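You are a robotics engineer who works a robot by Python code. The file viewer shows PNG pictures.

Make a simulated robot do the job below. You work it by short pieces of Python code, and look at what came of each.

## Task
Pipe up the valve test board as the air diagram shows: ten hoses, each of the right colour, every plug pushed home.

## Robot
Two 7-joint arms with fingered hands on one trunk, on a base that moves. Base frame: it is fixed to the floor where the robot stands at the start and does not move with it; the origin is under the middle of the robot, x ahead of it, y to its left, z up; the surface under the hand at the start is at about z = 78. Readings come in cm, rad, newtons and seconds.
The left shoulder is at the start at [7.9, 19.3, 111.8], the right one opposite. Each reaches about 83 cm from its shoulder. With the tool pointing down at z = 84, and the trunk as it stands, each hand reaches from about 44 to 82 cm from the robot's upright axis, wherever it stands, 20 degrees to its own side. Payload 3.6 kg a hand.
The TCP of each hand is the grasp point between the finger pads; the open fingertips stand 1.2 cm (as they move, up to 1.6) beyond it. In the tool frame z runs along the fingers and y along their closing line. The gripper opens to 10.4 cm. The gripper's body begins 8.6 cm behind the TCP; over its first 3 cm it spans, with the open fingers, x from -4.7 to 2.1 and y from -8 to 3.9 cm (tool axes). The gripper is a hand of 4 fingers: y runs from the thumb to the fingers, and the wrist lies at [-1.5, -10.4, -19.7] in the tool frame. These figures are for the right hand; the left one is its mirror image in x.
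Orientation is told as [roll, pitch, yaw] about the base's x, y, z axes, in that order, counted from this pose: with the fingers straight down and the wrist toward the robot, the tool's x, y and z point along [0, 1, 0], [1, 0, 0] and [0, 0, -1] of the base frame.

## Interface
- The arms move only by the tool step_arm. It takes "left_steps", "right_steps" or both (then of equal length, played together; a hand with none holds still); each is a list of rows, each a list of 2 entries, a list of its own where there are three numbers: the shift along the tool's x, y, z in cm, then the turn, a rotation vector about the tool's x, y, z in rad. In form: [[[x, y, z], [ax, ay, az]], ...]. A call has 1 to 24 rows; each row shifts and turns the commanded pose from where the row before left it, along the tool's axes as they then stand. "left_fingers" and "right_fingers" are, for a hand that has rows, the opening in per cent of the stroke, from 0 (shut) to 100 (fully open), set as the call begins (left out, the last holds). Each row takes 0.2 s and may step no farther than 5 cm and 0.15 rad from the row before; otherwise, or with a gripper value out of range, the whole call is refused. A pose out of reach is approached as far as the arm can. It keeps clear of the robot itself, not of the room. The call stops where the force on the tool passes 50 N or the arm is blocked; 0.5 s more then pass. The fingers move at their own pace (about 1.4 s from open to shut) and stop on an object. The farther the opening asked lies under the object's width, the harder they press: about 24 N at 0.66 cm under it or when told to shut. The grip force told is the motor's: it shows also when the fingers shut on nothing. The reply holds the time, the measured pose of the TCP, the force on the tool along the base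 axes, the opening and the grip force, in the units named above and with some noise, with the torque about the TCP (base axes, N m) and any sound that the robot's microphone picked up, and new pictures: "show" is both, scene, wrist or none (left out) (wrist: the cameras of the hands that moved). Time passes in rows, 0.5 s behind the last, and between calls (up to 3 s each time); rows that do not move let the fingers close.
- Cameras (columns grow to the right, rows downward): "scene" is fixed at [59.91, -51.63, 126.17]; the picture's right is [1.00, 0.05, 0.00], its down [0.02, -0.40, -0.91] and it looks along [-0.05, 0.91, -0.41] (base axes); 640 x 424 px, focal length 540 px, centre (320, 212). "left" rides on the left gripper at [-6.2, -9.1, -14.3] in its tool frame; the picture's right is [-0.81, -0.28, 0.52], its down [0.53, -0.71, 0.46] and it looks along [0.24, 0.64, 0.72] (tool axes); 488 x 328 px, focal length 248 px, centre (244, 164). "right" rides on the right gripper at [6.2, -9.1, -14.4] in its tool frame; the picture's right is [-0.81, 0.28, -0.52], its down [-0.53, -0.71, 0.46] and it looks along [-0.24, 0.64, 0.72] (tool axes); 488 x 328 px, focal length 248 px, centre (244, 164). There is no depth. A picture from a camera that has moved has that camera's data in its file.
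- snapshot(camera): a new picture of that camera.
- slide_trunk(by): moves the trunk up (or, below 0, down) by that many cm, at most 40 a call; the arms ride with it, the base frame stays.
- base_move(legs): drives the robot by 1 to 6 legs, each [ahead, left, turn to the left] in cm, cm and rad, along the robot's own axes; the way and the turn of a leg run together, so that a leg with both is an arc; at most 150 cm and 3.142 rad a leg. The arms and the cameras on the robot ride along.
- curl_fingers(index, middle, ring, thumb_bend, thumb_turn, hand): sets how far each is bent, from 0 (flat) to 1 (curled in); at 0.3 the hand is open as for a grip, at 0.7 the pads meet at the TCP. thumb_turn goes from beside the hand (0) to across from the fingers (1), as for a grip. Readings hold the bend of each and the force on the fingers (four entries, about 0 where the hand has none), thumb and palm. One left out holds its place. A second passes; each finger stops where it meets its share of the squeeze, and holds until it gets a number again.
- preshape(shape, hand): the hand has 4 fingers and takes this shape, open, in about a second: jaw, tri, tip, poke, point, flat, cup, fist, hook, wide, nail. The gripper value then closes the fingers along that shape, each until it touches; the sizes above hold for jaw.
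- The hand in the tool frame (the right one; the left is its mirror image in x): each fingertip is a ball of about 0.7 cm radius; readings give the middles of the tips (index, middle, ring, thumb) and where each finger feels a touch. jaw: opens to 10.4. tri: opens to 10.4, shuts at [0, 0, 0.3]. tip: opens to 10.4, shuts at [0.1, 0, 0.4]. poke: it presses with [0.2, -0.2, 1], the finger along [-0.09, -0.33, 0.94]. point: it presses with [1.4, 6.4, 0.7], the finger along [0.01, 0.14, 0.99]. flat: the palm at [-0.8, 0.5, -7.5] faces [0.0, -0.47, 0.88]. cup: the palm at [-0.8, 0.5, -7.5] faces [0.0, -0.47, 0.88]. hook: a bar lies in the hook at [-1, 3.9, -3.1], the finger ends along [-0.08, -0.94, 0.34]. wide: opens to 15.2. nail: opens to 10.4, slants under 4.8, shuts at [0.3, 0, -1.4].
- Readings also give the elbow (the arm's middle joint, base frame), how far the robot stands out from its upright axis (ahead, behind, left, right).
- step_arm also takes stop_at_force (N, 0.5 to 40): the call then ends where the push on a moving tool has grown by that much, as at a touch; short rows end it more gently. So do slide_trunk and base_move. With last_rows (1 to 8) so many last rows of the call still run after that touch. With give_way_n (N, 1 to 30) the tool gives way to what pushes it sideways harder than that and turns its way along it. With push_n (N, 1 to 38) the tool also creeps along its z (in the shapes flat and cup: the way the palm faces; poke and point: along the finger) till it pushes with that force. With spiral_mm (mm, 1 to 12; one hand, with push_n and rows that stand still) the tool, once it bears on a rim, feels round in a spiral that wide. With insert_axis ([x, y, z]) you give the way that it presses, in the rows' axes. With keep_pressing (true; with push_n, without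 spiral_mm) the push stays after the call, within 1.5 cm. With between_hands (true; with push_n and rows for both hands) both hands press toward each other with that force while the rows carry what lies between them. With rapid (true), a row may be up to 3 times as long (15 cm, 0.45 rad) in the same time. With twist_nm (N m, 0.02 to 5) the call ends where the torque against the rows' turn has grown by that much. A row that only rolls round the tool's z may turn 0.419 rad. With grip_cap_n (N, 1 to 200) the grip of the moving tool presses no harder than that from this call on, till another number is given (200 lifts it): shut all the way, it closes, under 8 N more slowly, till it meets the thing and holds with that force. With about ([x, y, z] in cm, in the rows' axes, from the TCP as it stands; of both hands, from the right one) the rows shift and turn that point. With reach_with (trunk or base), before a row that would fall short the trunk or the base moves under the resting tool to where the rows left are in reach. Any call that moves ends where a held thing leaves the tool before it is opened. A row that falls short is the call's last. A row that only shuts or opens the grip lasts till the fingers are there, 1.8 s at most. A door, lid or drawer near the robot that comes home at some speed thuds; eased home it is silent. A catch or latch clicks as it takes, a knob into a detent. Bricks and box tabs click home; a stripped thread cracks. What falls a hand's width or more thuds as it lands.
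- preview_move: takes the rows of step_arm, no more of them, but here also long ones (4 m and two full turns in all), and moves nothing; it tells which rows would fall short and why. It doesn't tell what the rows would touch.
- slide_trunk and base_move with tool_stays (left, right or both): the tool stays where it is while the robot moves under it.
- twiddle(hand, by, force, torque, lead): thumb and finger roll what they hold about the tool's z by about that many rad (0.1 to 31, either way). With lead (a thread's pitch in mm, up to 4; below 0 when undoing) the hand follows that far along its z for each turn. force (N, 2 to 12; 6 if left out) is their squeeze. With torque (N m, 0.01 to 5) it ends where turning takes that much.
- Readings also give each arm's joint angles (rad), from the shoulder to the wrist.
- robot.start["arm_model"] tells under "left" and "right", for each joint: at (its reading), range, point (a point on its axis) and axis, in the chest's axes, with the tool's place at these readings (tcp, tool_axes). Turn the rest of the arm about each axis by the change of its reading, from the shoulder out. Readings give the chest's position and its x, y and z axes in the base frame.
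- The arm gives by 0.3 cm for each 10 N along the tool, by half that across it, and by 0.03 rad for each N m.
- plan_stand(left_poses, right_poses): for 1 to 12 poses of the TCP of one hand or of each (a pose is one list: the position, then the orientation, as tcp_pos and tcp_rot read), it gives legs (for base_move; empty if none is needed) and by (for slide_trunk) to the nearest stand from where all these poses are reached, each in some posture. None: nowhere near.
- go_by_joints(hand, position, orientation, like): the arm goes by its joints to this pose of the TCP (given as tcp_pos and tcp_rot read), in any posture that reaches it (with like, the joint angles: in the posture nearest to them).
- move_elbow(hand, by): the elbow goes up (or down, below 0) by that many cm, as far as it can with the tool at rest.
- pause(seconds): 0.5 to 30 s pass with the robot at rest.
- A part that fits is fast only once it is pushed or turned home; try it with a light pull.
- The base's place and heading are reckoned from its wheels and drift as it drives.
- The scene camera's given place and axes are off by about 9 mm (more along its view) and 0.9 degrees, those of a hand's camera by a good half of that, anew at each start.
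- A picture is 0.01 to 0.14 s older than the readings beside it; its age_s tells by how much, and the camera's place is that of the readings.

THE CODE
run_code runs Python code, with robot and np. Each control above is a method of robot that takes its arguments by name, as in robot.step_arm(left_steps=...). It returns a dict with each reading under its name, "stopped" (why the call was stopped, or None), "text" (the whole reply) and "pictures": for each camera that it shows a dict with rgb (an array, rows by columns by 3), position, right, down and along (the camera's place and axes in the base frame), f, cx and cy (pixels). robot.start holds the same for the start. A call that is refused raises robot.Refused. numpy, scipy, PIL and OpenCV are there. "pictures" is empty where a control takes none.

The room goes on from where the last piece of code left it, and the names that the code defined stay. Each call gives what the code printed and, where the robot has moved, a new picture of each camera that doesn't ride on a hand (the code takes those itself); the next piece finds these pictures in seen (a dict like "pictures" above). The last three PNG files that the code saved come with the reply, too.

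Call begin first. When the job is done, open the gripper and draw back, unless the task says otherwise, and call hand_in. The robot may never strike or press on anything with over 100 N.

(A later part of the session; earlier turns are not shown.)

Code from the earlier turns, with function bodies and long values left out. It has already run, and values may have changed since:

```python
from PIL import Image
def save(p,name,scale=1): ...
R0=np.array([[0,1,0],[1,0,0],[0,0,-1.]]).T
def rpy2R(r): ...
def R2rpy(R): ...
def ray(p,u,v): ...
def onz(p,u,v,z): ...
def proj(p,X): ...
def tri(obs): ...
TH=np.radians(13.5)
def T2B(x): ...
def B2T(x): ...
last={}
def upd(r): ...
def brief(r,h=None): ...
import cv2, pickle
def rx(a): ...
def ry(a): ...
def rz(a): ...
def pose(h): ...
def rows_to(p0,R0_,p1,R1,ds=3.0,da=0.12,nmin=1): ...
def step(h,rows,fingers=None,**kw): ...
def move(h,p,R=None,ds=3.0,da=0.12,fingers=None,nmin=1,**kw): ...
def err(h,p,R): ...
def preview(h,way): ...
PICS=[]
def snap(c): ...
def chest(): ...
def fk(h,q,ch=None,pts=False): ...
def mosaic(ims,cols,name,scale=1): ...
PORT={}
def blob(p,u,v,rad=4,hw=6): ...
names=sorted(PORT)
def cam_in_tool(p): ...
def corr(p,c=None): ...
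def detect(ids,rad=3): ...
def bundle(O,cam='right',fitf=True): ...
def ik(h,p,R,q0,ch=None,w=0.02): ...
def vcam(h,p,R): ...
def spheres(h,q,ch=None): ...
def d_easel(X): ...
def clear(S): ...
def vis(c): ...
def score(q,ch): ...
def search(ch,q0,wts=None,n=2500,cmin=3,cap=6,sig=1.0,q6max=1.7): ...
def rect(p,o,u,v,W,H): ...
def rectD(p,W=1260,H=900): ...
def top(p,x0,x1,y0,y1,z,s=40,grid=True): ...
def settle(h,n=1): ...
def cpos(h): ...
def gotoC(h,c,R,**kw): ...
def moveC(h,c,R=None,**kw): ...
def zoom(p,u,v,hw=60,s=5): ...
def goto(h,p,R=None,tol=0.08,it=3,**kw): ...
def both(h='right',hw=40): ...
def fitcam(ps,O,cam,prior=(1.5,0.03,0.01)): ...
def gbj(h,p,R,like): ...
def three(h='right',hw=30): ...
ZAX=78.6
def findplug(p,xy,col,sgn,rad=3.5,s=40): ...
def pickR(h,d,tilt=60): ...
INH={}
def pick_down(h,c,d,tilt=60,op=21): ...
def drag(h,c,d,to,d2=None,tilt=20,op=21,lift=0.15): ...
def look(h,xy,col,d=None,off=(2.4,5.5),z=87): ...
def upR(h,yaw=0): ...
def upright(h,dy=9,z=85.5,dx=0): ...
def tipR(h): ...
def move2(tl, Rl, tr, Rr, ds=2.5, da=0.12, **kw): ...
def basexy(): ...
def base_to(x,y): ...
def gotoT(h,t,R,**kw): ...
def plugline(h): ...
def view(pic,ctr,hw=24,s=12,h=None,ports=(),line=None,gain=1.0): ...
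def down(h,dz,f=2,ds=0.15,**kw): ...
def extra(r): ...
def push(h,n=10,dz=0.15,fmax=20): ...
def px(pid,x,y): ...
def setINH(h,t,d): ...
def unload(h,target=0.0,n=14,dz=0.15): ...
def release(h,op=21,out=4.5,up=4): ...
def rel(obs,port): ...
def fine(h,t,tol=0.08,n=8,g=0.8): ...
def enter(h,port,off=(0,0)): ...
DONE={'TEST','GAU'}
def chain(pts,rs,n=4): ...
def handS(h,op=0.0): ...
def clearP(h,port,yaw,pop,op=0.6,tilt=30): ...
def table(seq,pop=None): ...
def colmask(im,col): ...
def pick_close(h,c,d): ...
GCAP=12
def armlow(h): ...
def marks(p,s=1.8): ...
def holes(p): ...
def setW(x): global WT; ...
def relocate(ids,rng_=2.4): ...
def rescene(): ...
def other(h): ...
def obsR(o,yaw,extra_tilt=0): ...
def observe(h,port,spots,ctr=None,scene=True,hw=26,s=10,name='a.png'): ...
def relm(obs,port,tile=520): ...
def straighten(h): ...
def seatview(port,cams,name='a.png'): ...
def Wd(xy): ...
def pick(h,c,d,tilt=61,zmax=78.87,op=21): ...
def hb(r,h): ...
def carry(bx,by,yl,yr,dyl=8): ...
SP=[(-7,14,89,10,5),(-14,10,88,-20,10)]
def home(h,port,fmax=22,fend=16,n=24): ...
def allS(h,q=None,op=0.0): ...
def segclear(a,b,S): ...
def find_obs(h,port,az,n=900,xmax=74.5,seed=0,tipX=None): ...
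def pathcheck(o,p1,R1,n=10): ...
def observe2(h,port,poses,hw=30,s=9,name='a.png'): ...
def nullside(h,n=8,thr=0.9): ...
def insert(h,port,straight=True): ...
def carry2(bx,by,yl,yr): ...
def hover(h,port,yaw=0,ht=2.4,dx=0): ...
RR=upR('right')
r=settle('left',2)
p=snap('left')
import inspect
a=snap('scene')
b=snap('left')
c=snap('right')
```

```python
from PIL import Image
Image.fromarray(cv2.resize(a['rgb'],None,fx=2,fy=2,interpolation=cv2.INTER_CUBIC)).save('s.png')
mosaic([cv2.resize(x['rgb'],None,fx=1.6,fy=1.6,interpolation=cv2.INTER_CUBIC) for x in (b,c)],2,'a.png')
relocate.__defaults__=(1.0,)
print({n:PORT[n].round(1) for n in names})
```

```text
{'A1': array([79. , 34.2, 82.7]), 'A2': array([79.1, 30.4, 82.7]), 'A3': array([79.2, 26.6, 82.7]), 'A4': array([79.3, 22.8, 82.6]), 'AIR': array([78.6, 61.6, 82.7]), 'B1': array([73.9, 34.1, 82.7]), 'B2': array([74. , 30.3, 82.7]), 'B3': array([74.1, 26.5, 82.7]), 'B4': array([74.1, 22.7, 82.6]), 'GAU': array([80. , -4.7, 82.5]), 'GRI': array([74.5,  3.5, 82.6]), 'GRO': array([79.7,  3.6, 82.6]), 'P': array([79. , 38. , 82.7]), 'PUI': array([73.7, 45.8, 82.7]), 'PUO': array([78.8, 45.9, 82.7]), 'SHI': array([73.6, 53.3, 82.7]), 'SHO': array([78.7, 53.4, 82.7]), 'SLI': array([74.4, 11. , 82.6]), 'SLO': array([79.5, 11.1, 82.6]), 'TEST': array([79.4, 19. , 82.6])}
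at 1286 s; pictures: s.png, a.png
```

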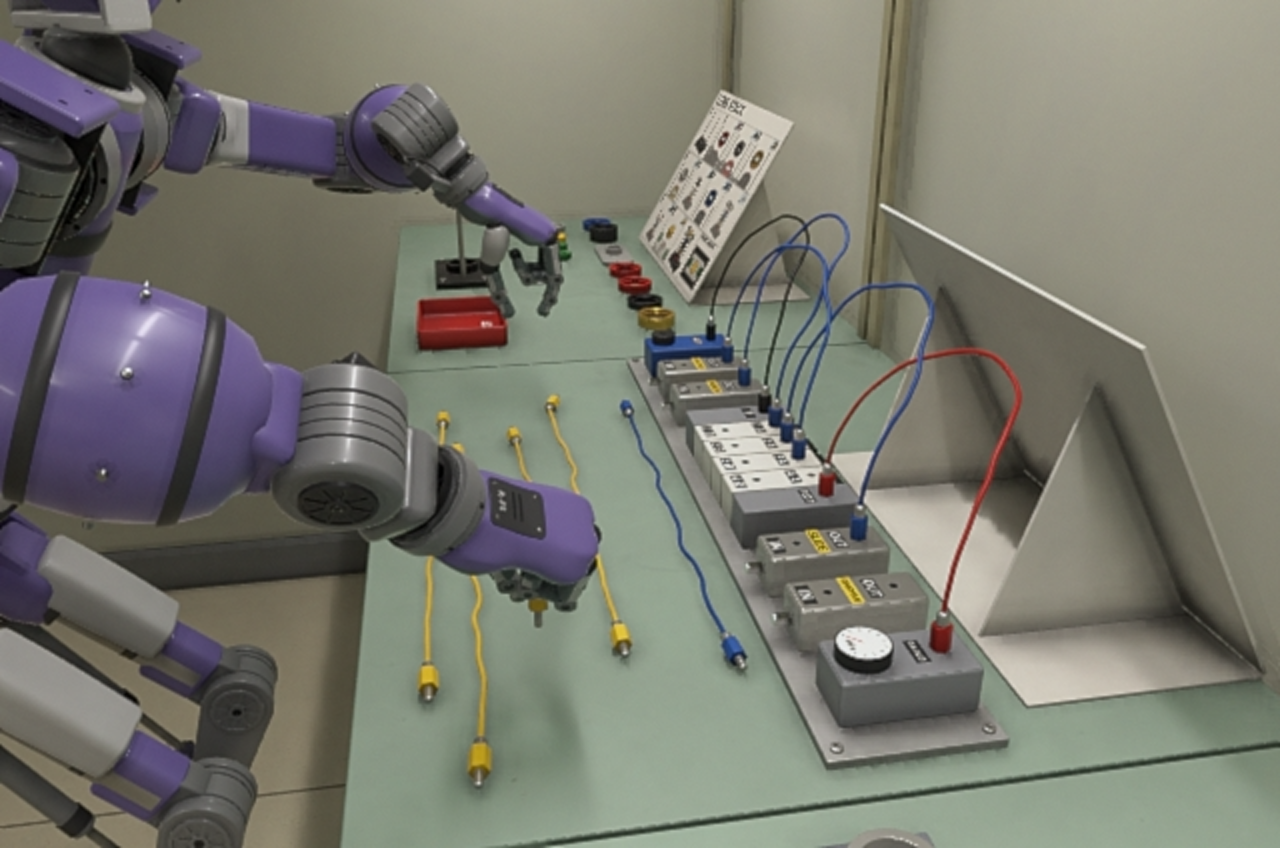

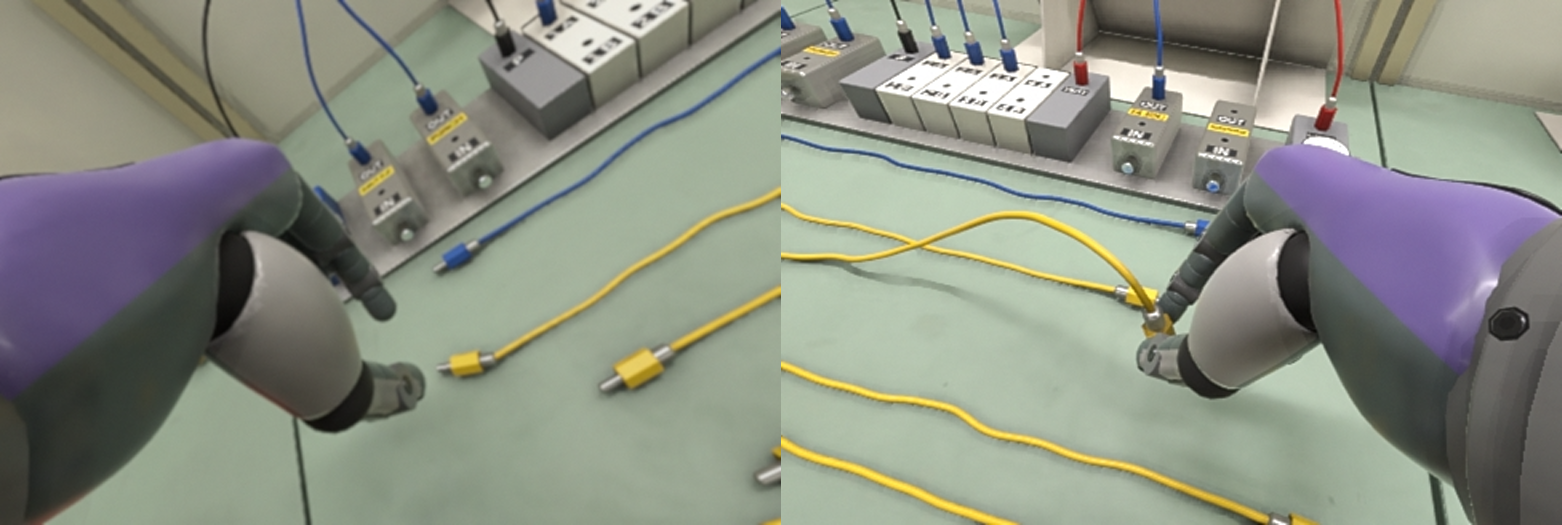

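```python
def base_stay(x,y,which='both'):
    b=basexy();h=last['robot x, y, heading'][2]-TH;d=rz(-np.degrees(h))[:2,:2]@(np.array([x,y])-b)
    r=upd(robot.base_move(legs=[[float(d[0]),float(d[1]),0]],tool_stays=which));print('base',basexy(),np.degrees(last['robot x, y, heading'][2]-TH),r['stopped']);return r
r=base_stay(1.5,32);hb(r,'right');hb(r,'left')
c,d,im=look('left',[53,45.1],'yellow')
mosaic([im],1,'a.png')
```

```text
base [ 1.32 31.8 ] 1.1677195553490751 None
r C=[52.51  2.93 85.53] F=[-0.39 -0.32  0.7 ] gf=5.4 tips=[-0.04, 1.23, 0.38],[-0.06, -1.15, 0.31] touch=[[0.0, 0.81, 0.28], None, None, [0.12, -0.39, 0.45]]  
l C=[55.32 53.99 89.91] F=[-0.44 -0.1   0.5 ] gf=0.1 tips=[0.01, 1.85, 0.33],[0.02, -1.99, 0.32] touch=None  
left yellow [52.61 45.  ] [-0.08  1.  ]
at 1292 s; pictures: scene, a.png
```

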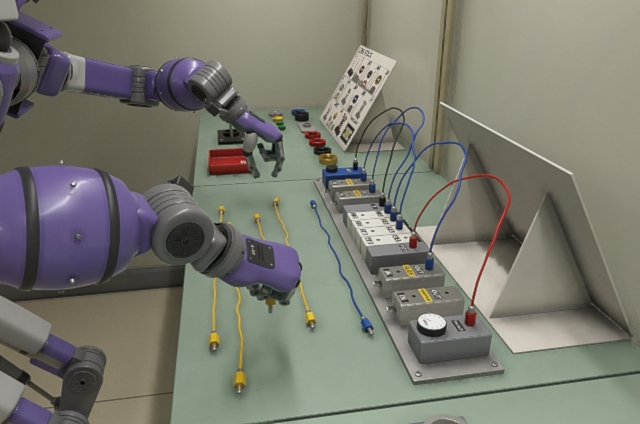

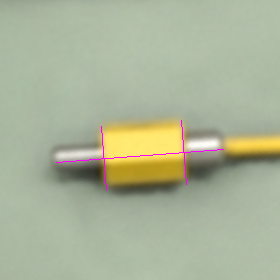

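```python
ims=pick('left',c,d)
a=snap('right')
mosaic([ims[0],cv2.resize(a['rgb'],(ims[0].shape[1],ims[0].shape[0]))],2,'a.png')
print(cpos('left'),cpos('right'))
```

```text
arm low 89.49675245387637 [2.119, 0.07, -2.119, 1.634, 0.864, -2.009, 1.29]
STOPPED stopped in row 12 (left hand): the force on the tool changed by as much as was asked; the commanded pose now lies on the row's line, as far along as the tool got
l C=[52.78 44.43 78.67] F=[-0.31 -0.85  1.4 ] gf=0.1 tips=[-0.05, 1.82, 0.4],[0.08, -1.88, 0.32] touch=[[-0.43, 2.0, 1.11], None, None, [-0.37, -2.09, 1.02]] stopped in row 12 (left hand): the force on the tool changed by as muc 
target [52.64 44.6 ]
l C=[52.58 44.68 78.66] F=[0.95 0.08 2.4 ] gf=7.5 tips=[-0.13, 1.29, 0.44],[-0.02, -1.2, 0.37] touch=[[-0.03, 0.99, 0.6], None, None, [-0.1, -0.72, 0.4]]  
l C=[52.56 44.63 79.48] F=[0.26 0.25 0.6 ] gf=3.0 tips=[0.02, 1.27, 0.43],[0.03, -1.3, 0.32] touch=[[-0.04, 0.76, 0.45], None, None, [-0.21, -0.74, 0.38]]  
l C=[52.56 44.64 79.49] F=[-0.07 -0.7   0.4 ] gf=5.3 tips=[0.02, 1.27, 0.43],[0.03, -1.23, 0.32] touch=[[0.01, 0.81, 0.37], None, None, [-0.2, -0.72, 0.4]]  
[52.56 44.64 79.49] [52.67  2.95 85.59]
at 1307 s; pictures: scene, a.png
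```

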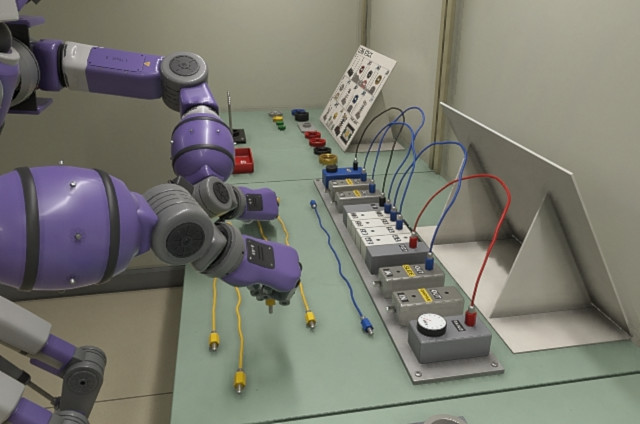

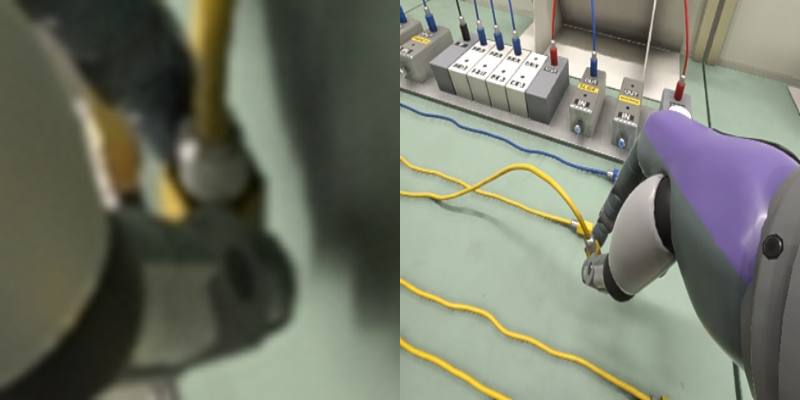

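```python
upright('left',dy=8,z=87)
a=snap('left');b=snap('right')
mosaic([a['rgb'],b['rgb']],2,'a.png')
```

```text
l C=[52.57 36.63 86.88] F=[-0.46 -0.2  -0.2 ] gf=5.3 tips=[-0.08, 1.18, 0.42],[0.04, -1.27, 0.29] touch=[[0.08, 0.78, 0.3], None, None, [-0.02, -0.7, 0.41]]
at 1311 s; pictures: scene, a.png
```

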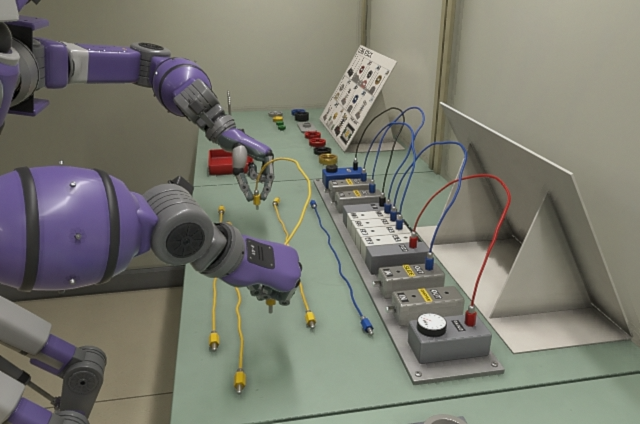

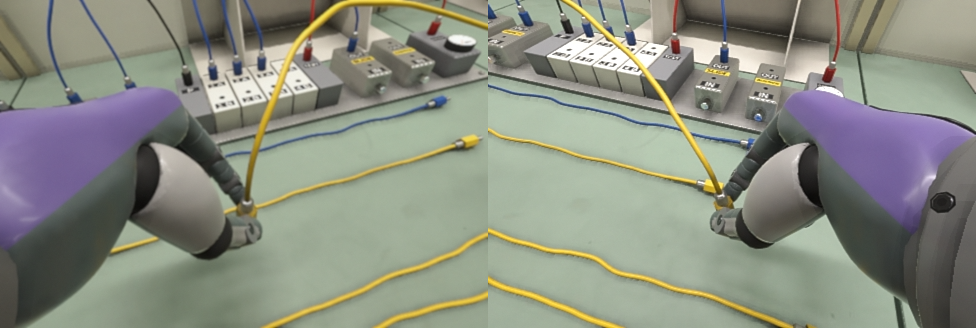

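```python
def carry3(bx,by,yl,yr,xh=67,half=14,reloc=True):
    cl,cr=cpos('left'),cpos('right');m=(cl[1]+cr[1])/2;x=min(cl[0],cr[0],58)
    r=move2([x,m+half,92],upR('left'),[x,m-half,92],upR('right'))
    b=basexy()
    if x+bx-b[0]>64: r=move2([64-bx+b[0],m+half,92],None,[64-bx+b[0],m-half,92],None)
    base_to(bx,by)
    r=move2([xh,yl,90],upR('left'),[xh,yr,90],upR('right'));r=upd(robot.pause(seconds=0.5));hb(r,'left');hb(r,'right')
    a=snap('left');b=snap('right')
    if reloc: relocate([a['id'],b['id']],1.2)
    mosaic([marks(a,1.6),marks(b,1.6)],2,'b.png')
carry3(8,40,53,27)
```

```text
base [ 8.26 40.2 ] 1.339606893888322 None
l C=[67.01 53.   90.16] F=[ 0.32 -0.8  -1.2 ] gf=5.4 tips=[-0.08, 1.18, 0.42],[0.03, -1.22, 0.3] touch=[[0.15, 0.64, 0.29], None, None, [-0.11, -0.61, 0.38]]  
r C=[66.78 27.01 89.99] F=[-0.55 -0.59  0.5 ] gf=5.3 tips=[0.16, 1.29, 0.43],[0.04, -1.21, 0.28] touch=[[0.02, 0.73, 0.28], None, None, [0.1, -0.57, 0.42]]  
world shift [ 0.74  2.11 -0.1   1.47] score 7.1 9 rms 0.42
at 1317 s; pictures: scene, b.png
```

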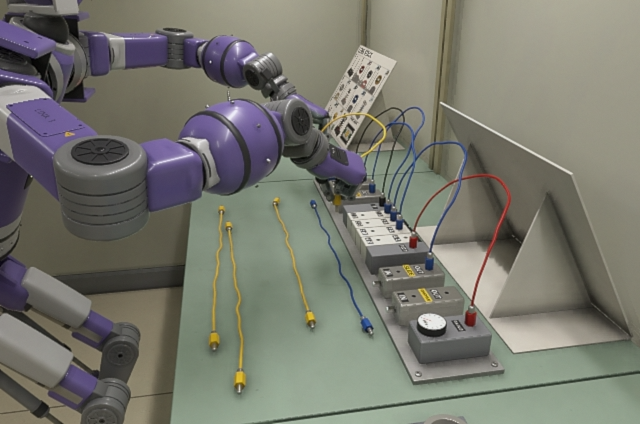

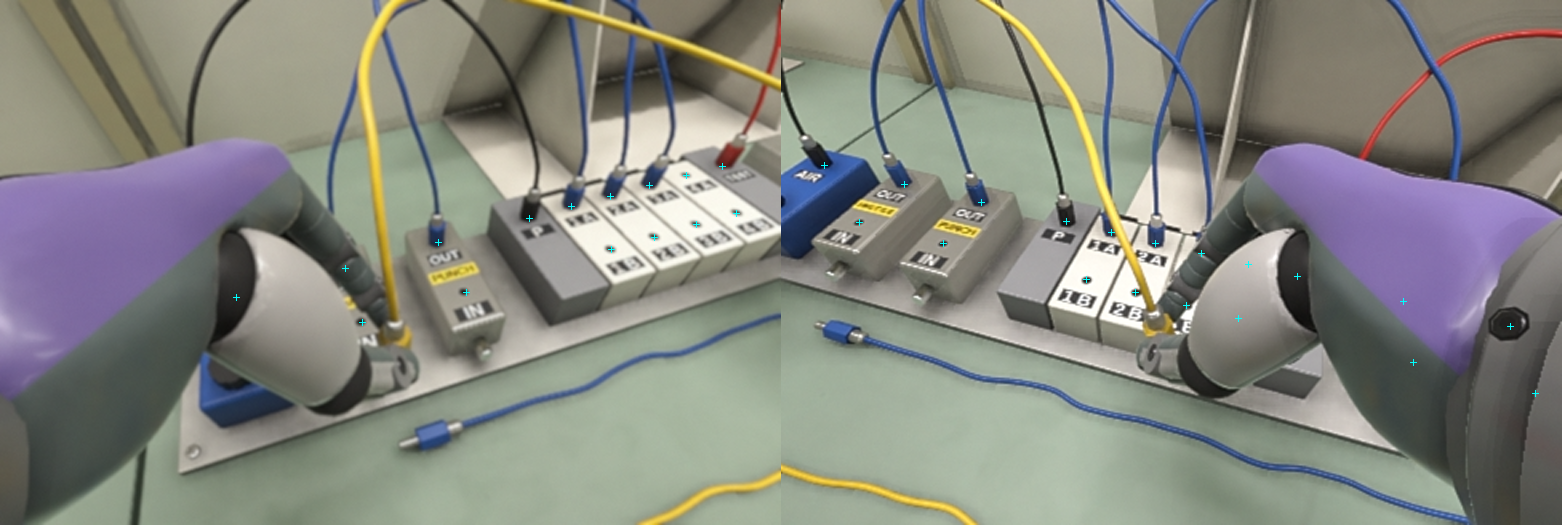

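```python
rescene()
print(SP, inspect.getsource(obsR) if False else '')
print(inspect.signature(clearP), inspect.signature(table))
hover('left','PUI',yaw=-20)
ims=observe('left','PUI',SP,hw=30,s=9)
print([p['id'] for p in PICS[-3:]]);hb(last,'right') if False else None
```

```text
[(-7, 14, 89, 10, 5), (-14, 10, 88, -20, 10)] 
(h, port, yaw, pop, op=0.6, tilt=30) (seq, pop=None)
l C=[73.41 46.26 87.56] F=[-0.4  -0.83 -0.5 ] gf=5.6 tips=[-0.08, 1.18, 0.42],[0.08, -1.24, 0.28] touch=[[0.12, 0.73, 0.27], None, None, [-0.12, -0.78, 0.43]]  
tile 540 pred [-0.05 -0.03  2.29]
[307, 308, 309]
at 1326 s; pictures: scene, a.png
```

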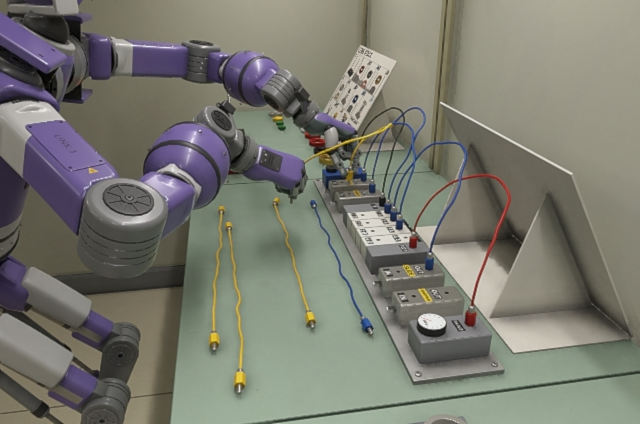

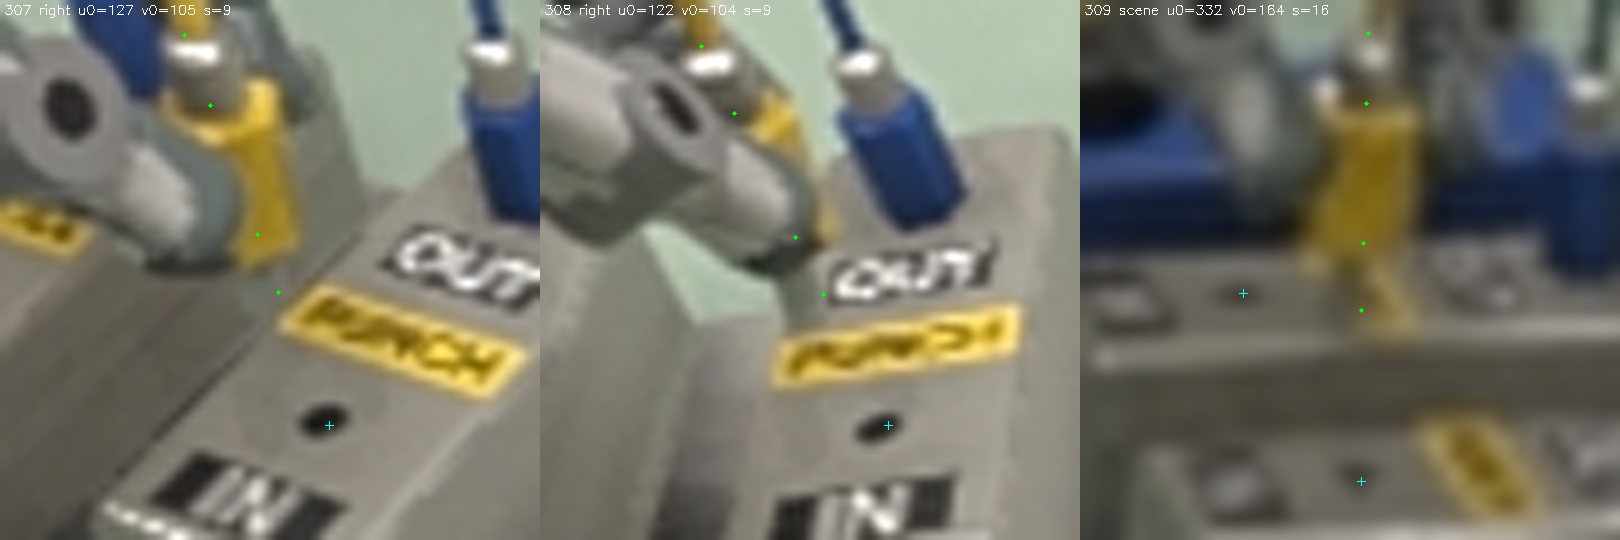

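```python
r=gotoT('left',PORT['PUI']+[0,0,1.4],upR('left',20),tol=.15,it=1);hb(r,'left')
ims=observe('left','PUI',SP[::-1],hw=30,s=9)
print([p['id'] for p in PICS[-3:]])
```

```text
l C=[73.43 46.31 86.5 ] F=[-0.05  0.63  0.3 ] gf=5.3 tips=[-0.08, 1.18, 0.42],[-0.01, -1.18, 0.24] touch=[[-0.02, 0.7, 0.33], None, None, [-0.13, -0.7, 0.37]]  
tile 540 pred [-0.01 -0.01  1.26]
[310, 311, 312]
at 1331 s; pictures: scene, a.png
```

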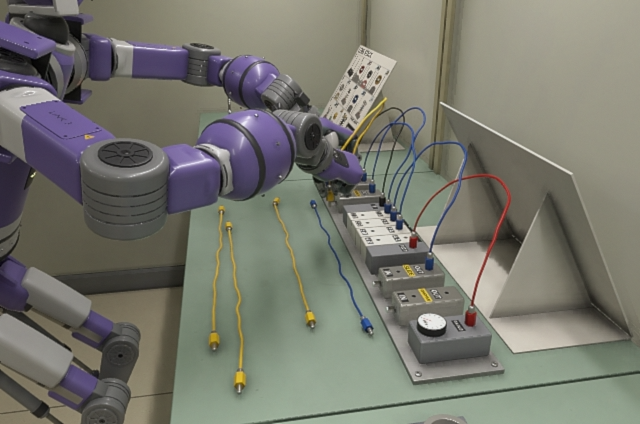

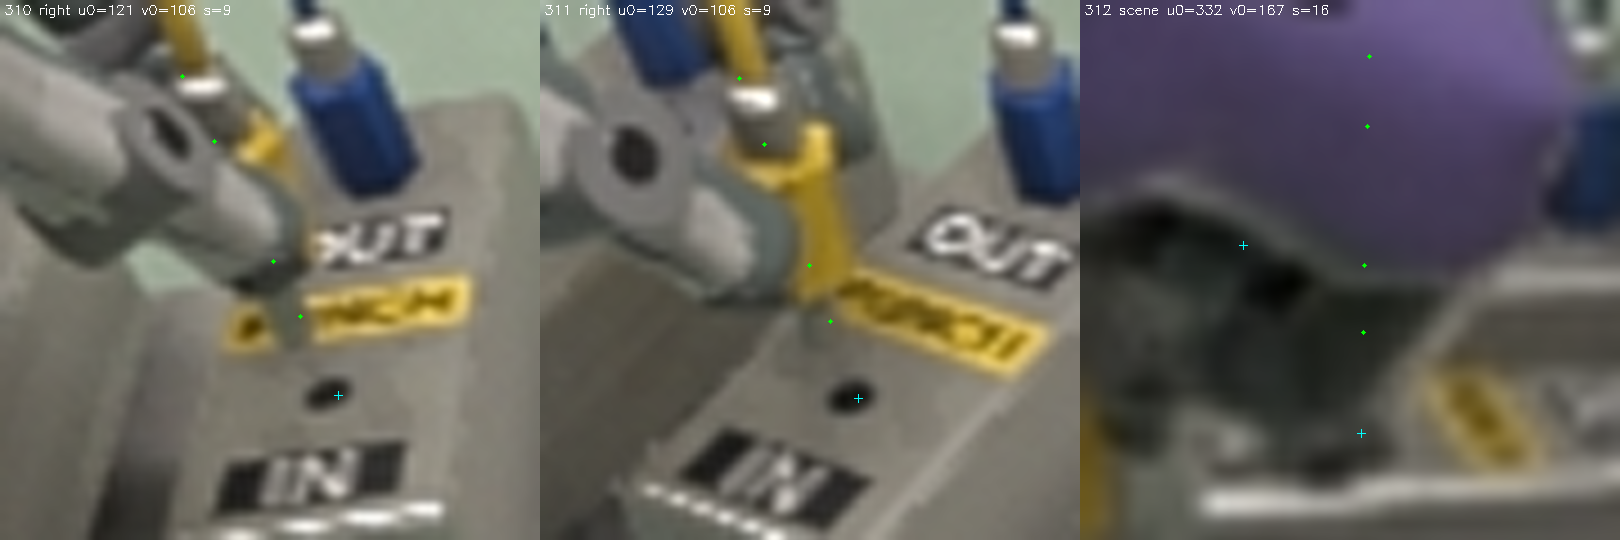

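```python
def enh(im,lo=60,hi=160):
    g=cv2.cvtColor(im,cv2.COLOR_RGB2GRAY).astype(float);g=np.clip((g-lo)/(hi-lo),0,1)*255
    return cv2.cvtColor(g.astype(np.uint8),cv2.COLOR_GRAY2RGB)
mosaic([enh(i) for i in ims[:2]],2,'a.png')
t,d=relm({310:((327,394),(292,329),(202,84)),311:((850,396),(818,330),(753,96))},'PUI',540)
print(plugline('left'))
```

```text
tip-port [-0.13 -0.01  1.36] [array([-0., -0.]), array([0. , 0.1])] dir [-0.02  0.08 -1.  ]
(array([73.5 , 46.15, 83.86]), array([-0.  , -0.01, -1.  ]))
at 1331 s; pictures: a.png
```

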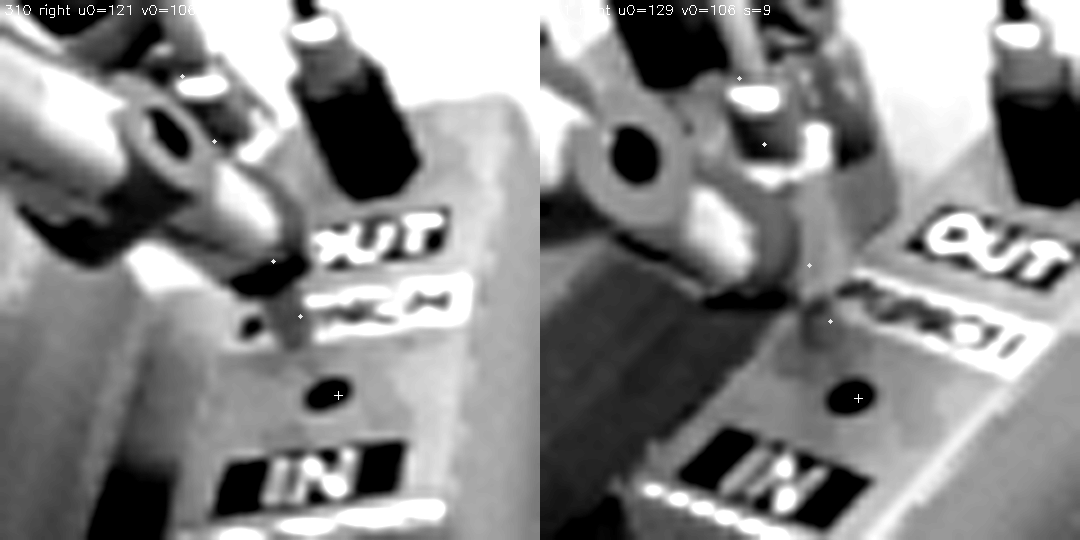

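```python
setINH('left',t,d)
ok=insert('left','PUI');print(ok)
a=snap('right');mosaic([view(a,PORT['PUI']+[0,0,1.5],30,9)],1,'a.png')
```

```text
INH left (array([ 1.28, -0.11,  2.83]), array([0.56, 0.01, 0.83]))
fine 3 [0.04 0.02 0.14]
fine 7 [ 0.03 -0.17 -0.14]
l C=[73.48 46.45 84.99] F=[-0.47  0.63  0.2 ] gf=7.1 tips=[-0.13, 1.18, 0.37],[-0.02, -1.21, 0.36] touch=[[0.04, 0.68, 0.27], None, None, [-0.16, -0.62, 0.35]] stopped in row 7 (left hand): the force on the tool changed by as much 
tip [-0.07 -0.07 -0.38]
-0.37:2 -0.44:5 -0.68:3 -0.71:5 -0.70:7 -0.83:8 -0.88:10 -1.06:11 -1.29:9['heard: snap'] -1.56:9 -1.58:12 -1.61:14 -1.57:16 -1.58:18
end [-0.12 -0.01 -1.58] [-1.35  1.66 17.9 ] [25.5, 0.0, 0.0, 0.0, 26.5, 0.0] [[-0.24, 0.72, 0.29], None, None, [-0.25, -0.62, 0.3]]
unloaded [73.34 46.57 83.96] [ 0.02 -2.06 -1.3 ] 10.4 []
unloaded [73.34 46.55 84.  ] [-1.14 -0.45 -5.5 ] 23.7 []
True
at 1361 s; pictures: scene, a.png
```

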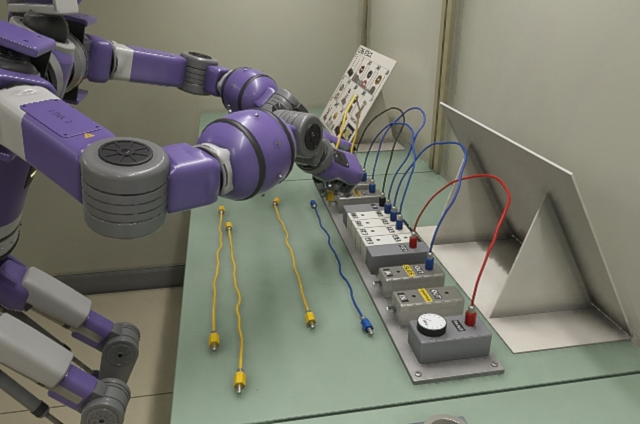

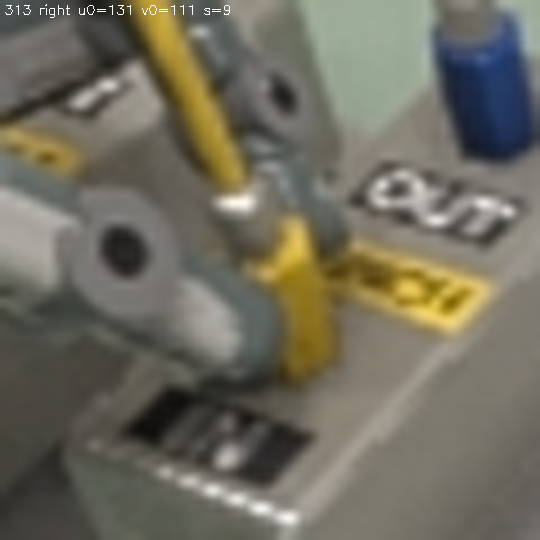

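```python
release('left')
r=moveC('left',[66,cpos('left')[1]+2,89],ds=1.5,stop_at_force=5);hb(r,'left')
hover('right','B1',yaw=-20,ht=1.6)
ims=observe('right','B1',SP,hw=30,s=9)
print([p['id'] for p in PICS[-3:]])
```

```text
l C=[72.   50.86 88.15] F=[-0.49  0.12  0.  ] gf=0.1 tips=[-0.03, 1.83, 0.39],[0.02, -1.97, 0.21] touch=None  
l C=[65.93 52.78 89.03] F=[-0.73 -0.03 -0.2 ] gf=0.0 tips=[-0.03, 1.83, 0.39],[0.02, -1.97, 0.21] touch=None  
r C=[73.93 34.33 86.97] F=[ 1.   -0.14  0.  ] gf=5.5 tips=[0.12, 1.34, 0.34],[0.1, -1.11, 0.23] touch=[[0.06, 0.79, 0.35], None, None, [0.17, -0.5, 0.25]]  
tile 540 pred [ 0.23 -0.    1.61]
[314, 315, 316]
at 1380 s; pictures: scene, a.png
```

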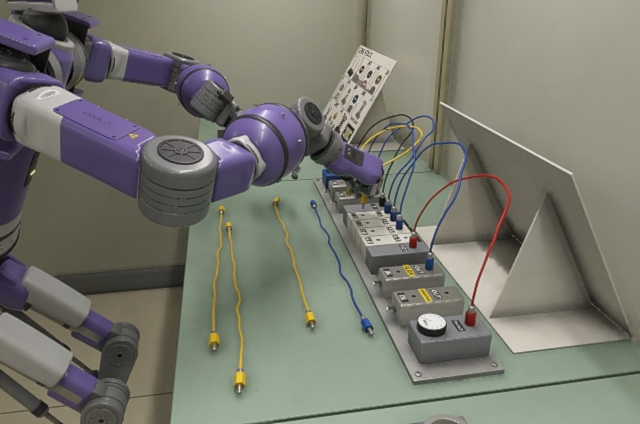

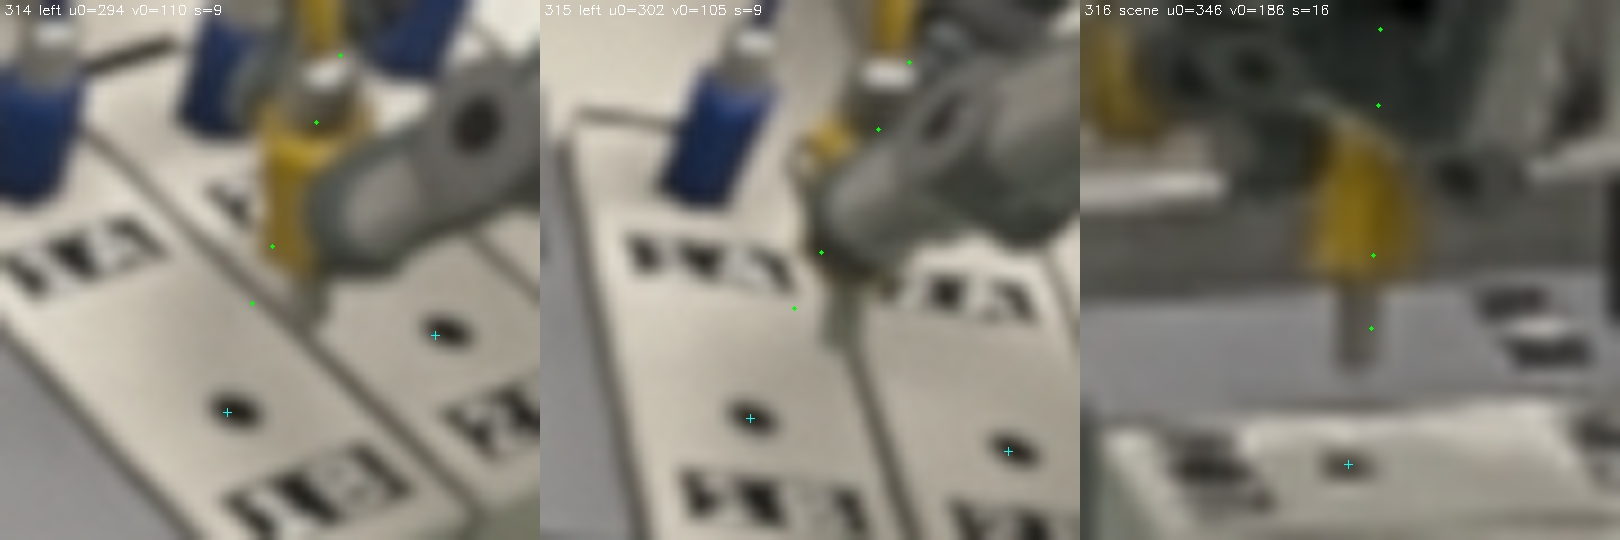

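```python
t,d=relm({314:((235,412),(306,313),(323,72)),315:((752,418),(842,332),(888,72)),316:((1348,466),(1355,357),(1365,140))},'B1',540)
setINH('right',t,d)
R=straighten('right');print(np.degrees(R2rpy(R)))
r=gotoT('right',PORT['B1']+[0,0,1.4],R,tol=.15,it=1,stop_at_force=4) if 'stop_at_force' in inspect.signature(gotoT).parameters or any(p.kind==p.VAR_KEYWORD for p in inspect.signature(gotoT).parameters.values()) else gotoT('right',PORT['B1']+[0,0,1.4],R,tol=.15,it=1)
hb(r,'right')
ims=observe('right','B1',SP[::-1],hw=30,s=9)
print([p['id'] for p in PICS[-3:]])
```

```text
tip-port [-0.08 -0.57  1.74] [array([ 0.2, -0.2]), array([-0.3,  0.3]), array([ 0.1, -0. ])] dir [-0.07 -0.22 -0.97]
INH right (array([-1.86, -0.11,  2.57]), array([-0.67,  0.  ,  0.74]))
[ 41.98   0.16 -19.82]
r C=[73.8  34.33 86.77] F=[ 0.07 -0.12 -0.4 ] gf=5.5 tips=[0.15, 1.23, 0.4],[0.08, -1.1, 0.23] touch=[[0.07, 0.64, 0.29], None, None, [0.12, -0.54, 0.32]]  
tile 540 pred [-0.02  0.02  1.24]
[317, 318, 319]
at 1384 s; pictures: scene, a.png
```

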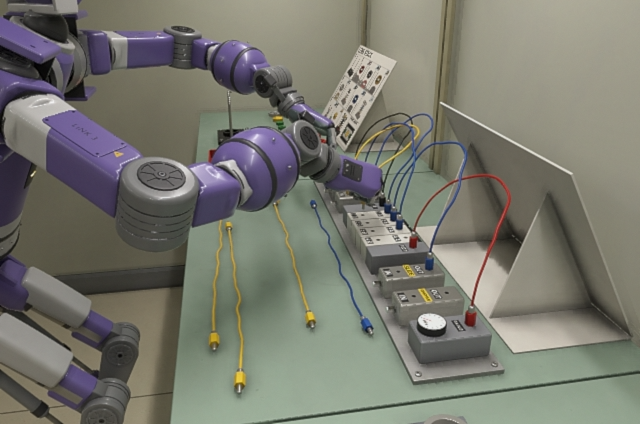

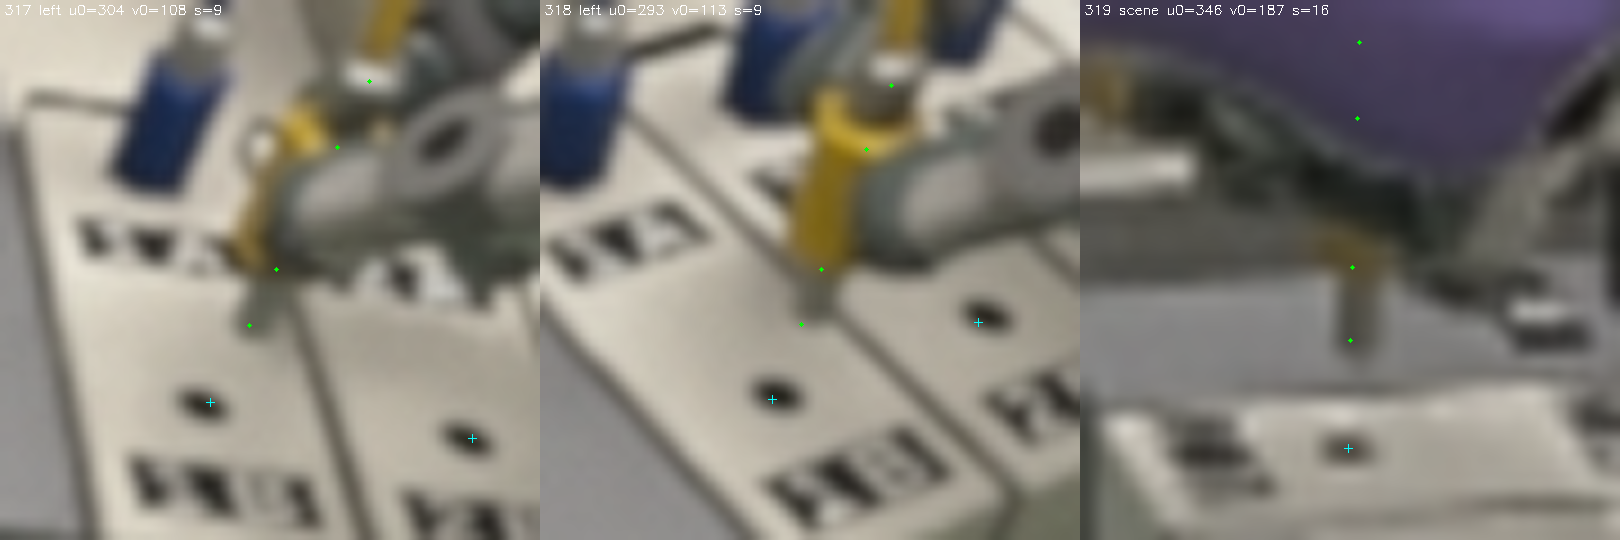

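```python
t,d=relm({317:((203,405),(256,318),(370,72)),318:((778,395),(815,303),(893,66)),319:((1347,449),(1357,343),None)},'B1',540)
setINH('right',t,d)
ok=insert('right','B1');print(ok)
a=snap('left');mosaic([view(a,PORT['B1']+[0,0,1.5],30,9)],1,'a.png')
```

```text
tip-port [ 0.08 -0.18  1.56] [array([0. , 0.1]), array([0.1, 0.3]), array([ 0.2, -0.2])] dir [-0.03 -0.01 -1.  ]
INH right (array([-1.91,  0.05,  2.39]), array([-0.68, -0.02,  0.73]))
fine 2 [ 0.04 -0.04 -0.1 ]
fine 0 [ 0.04 -0.04  0.2 ]
r C=[73.58 34.36 85.06] F=[ 0.54 -0.75  0.5 ] gf=6.3 tips=[0.15, 1.23, 0.4],[0.1, -1.14, 0.35] touch=[[0.08, 0.69, 0.33], None, None, [0.11, -0.59, 0.28]] stopped in row 7 (right hand): the force on the tool changed by as muc 
tip [-0.07 -0.14 -0.36]
-0.56:2 -0.54:4 -0.73:3 -0.76:5 -0.78:6 -0.88:8 -1.06:10 -1.07:12 -1.15:13 -1.43:9['heard: snap'] -1.46:12 -1.48:14 -1.52:17
end [ 0.04 -0.14 -1.52] [-1.17  1.1  17.2 ] [24.3, 0.0, 0.0, 0.0, 26.5, 0.1] [[0.09, 0.85, 0.3], None, None, [0.09, -0.52, 0.24]]
unloaded [73.43 34.5  84.15] [ 1.07  4.47 -0.4 ] 23.8 []
unloaded [73.55 34.33 84.18] [ 1.53  2.1  -5.2 ] 24.7 []
True
at 1406 s; pictures: scene, a.png
```

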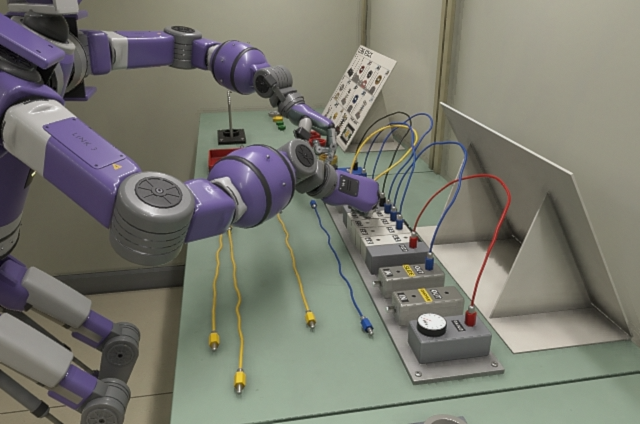

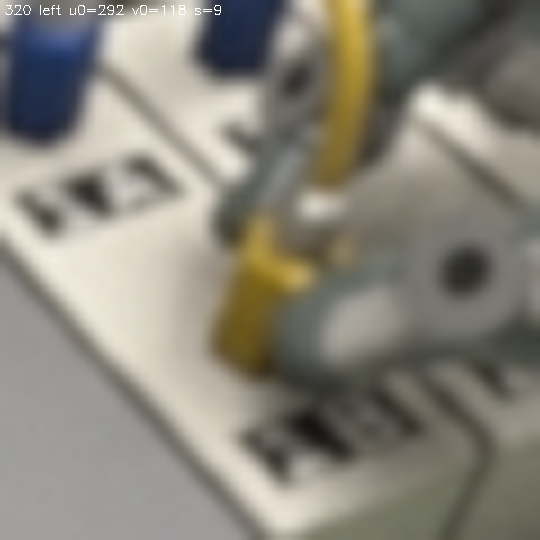

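```python
release('right',op=19)
r=moveC('right',[64,cpos('right')[1]-3,90],ds=1.5,stop_at_force=5);hb(r,'right')
r=move2([60,52,92],R0,[60,24,92],R0)
base_to(9,27)
r=move2([61,56,88],R0,[61,-3,88],R0);r=upd(robot.pause(seconds=0.5))
a=snap('left');b=snap('right')
mosaic([marks(a,1.6),marks(b,1.6)],2,'b.png')
cl,dl,im1=findplug(a,[66.2,51],'blue',1);cr,dr,im2=findplug(b,[66.9,3],'blue',-1);print(cl,dl,cr,dr)
mosaic([im1,im2],2,'a.png')
```

```text
r C=[71.88 29.91 88.23] F=[-0.27  0.58 -0.2 ] gf=0.0 tips=[0.07, 1.69, 0.46],[-0.06, -1.77, 0.32] touch=None  
r C=[64.22 27.13 89.96] F=[ 0.1  -0.02  0.5 ] gf=0.1 tips=[0.07, 1.69, 0.46],[-0.06, -1.77, 0.32] touch=None  
base [ 8.79 26.66] 1.339606893888322 None
[66.12 50.92] [-0.03  1.  ] [67.21  2.9 ] [ 0.09 -1.  ]
at 1422 s; pictures: scene, b.png, a.png
```

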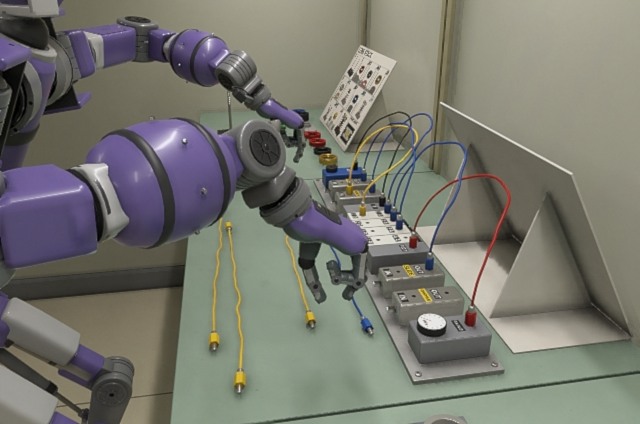

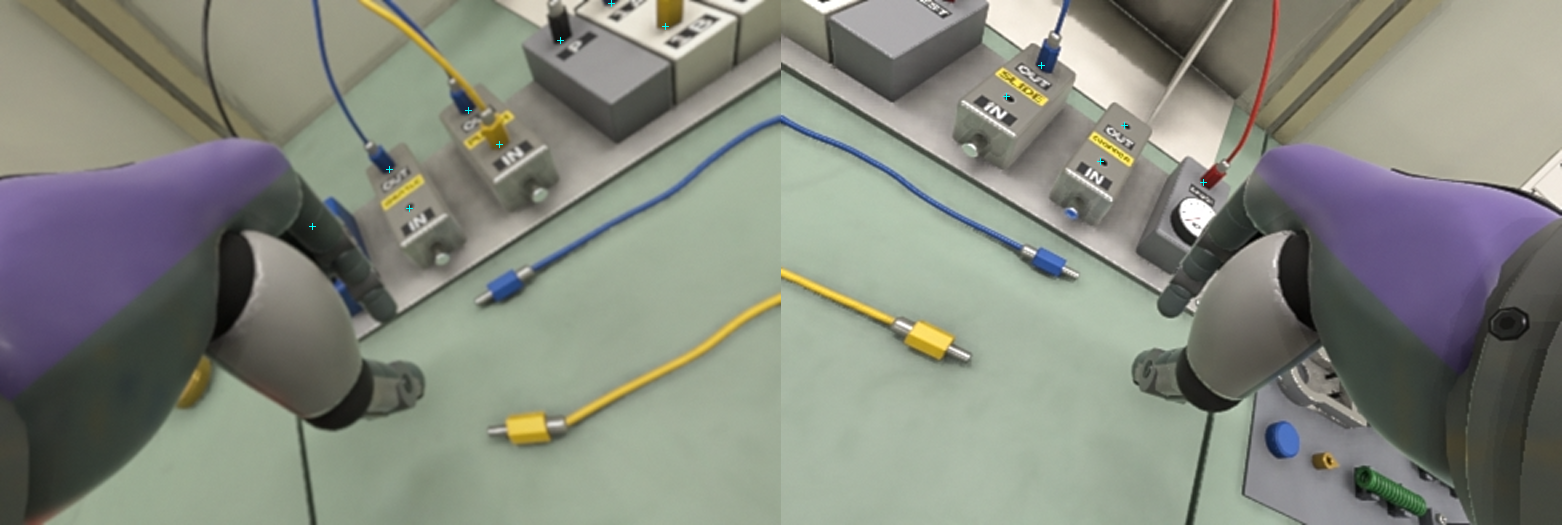

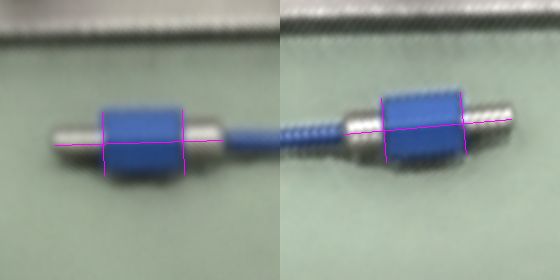

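```python
im=top(a,[69,51],6,30) if False else None
```

```text
(p, x0, x1, y0, y1, z, s=40, grid=True)
at 1422 s; pictures: none, as the robot has not moved
```

```python
print(handS('right',0.6).round(1))
i1=top(a,62,78,42,60,80.3,35);i2=top(b,62,78,-4,14,80.3,35)
mosaic([i1,i2],2,'a.png')
```

```text
[[  0.    1.8   0.4   0.8]
 [  0.    2.    0.1   0.8]
 [  0.1   2.2  -0.3   0.8]
 [  0.2   2.3  -0.6   0.8]
 [  0.2   2.5  -1.    0.8]
 [  0.3   2.7  -1.5   0.8]
 [  0.4   2.9  -2.    0.8]
 [  0.5   3.1  -2.5   0.8]
 [  0.6   3.3  -3.    0.8]
 [  0.8   3.2  -4.5   0.9]
 [  1.    3.1  -6.    1. ]
 [  1.2   3.   -7.5   1.1]
 [ -0.9  -0.4  -4.9   0.7]
 [ -0.9  -0.3  -4.5   0.7]
 [ -1.   -0.2  -4.1   0.8]
 [ -1.   -0.   -3.6   0.8]
 [ -1.    0.1  -3.2   0.8]
 [ -1.1   0.8  -3.2   0.8]
 [ -1.2   1.5  -3.1   0.8]
 [ -1.2   2.2  -3.    0.8]
 [ -1.3   2.9  -3.    0.8]
 [ -1.2   2.9  -4.5   0.9]
 [ -1.1   3.   -6.    1. ]
 [ -1.    3.   -7.5   1.1]
 [ -2.5  -0.7  -5.6   0.7]
 [ -2.6  -0.6  -5.1   0.7]
 [ -2.6  -0.5  -4.6   0.8]
 [ -2.7  -0.4  -4.1   0.8]
 [ -2.7  -0.3  -3.6   0.8]
 [ -2.8   0.4  -3.5   0.8]
 [ -2.9   1.1  -3.4   0.8]
 [ -3.    1.8  -3.3   0.9]
 [ -3.1   2.5  -3.2   0.9]
 [ -3.1   2.5  -4.5   1. ]
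 [ -3.2   2.6  -5.9   1.1]
 [ -3.2   2.6  -7.2   1.2]
 [  0.   -1.8   0.3   0.8]
 [  0.   -2.   -0.1   0.8]
 [  0.   -2.3  -0.5   0.8]
 [  0.1  -2.6  -1.    0.8]
 [  0.1  -2.8  -1.4   0.8]
 [  0.2  -3.   -2.1   0.8]
 [  0.2  -3.2  -2.8   0.9]
 [  0.2  -3.5  -3.6   1. ]
 [  0.3  -3.7  -4.3   1. ]
 [  0.3  -3.6  -5.5   1.2]
 [  0.2  -3.5  -6.8   1.5]
 [  0.2  -3.4  -8.    1.7]
 [ -2.6   2.   -8.2   2. ]
 [ -2.6   1.   -8.9   2. ]
 [ -2.6   0.   -9.6   2.1]
 [ -2.6  -1.  -10.3   2.2]
 [ -2.6  -2.  -11.    2.2]
 [ -2.5  -3.3 -11.8   2.5]
 [ -2.3  -4.7 -12.7   2.9]
 [ -2.2  -6.  -13.5   3.2]
 [  0.3   2.   -8.2   2. ]
 [  0.3   1.   -8.9   2. ]
 [  0.3   0.   -9.6   2.1]
 [  0.3  -1.  -10.3   2.2]
 [  0.3  -2.  -11.    2.2]
 [ -0.   -3.3 -11.8   2.5]
 [ -0.4  -4.7 -12.7   2.9]
 [ -0.8  -6.  -13.5   3.2]
 [ -1.5  -8.  -16.5   4.5]
 [  6.2  -9.4 -15.    2. ]]
at 1422 s; pictures: a.png
```

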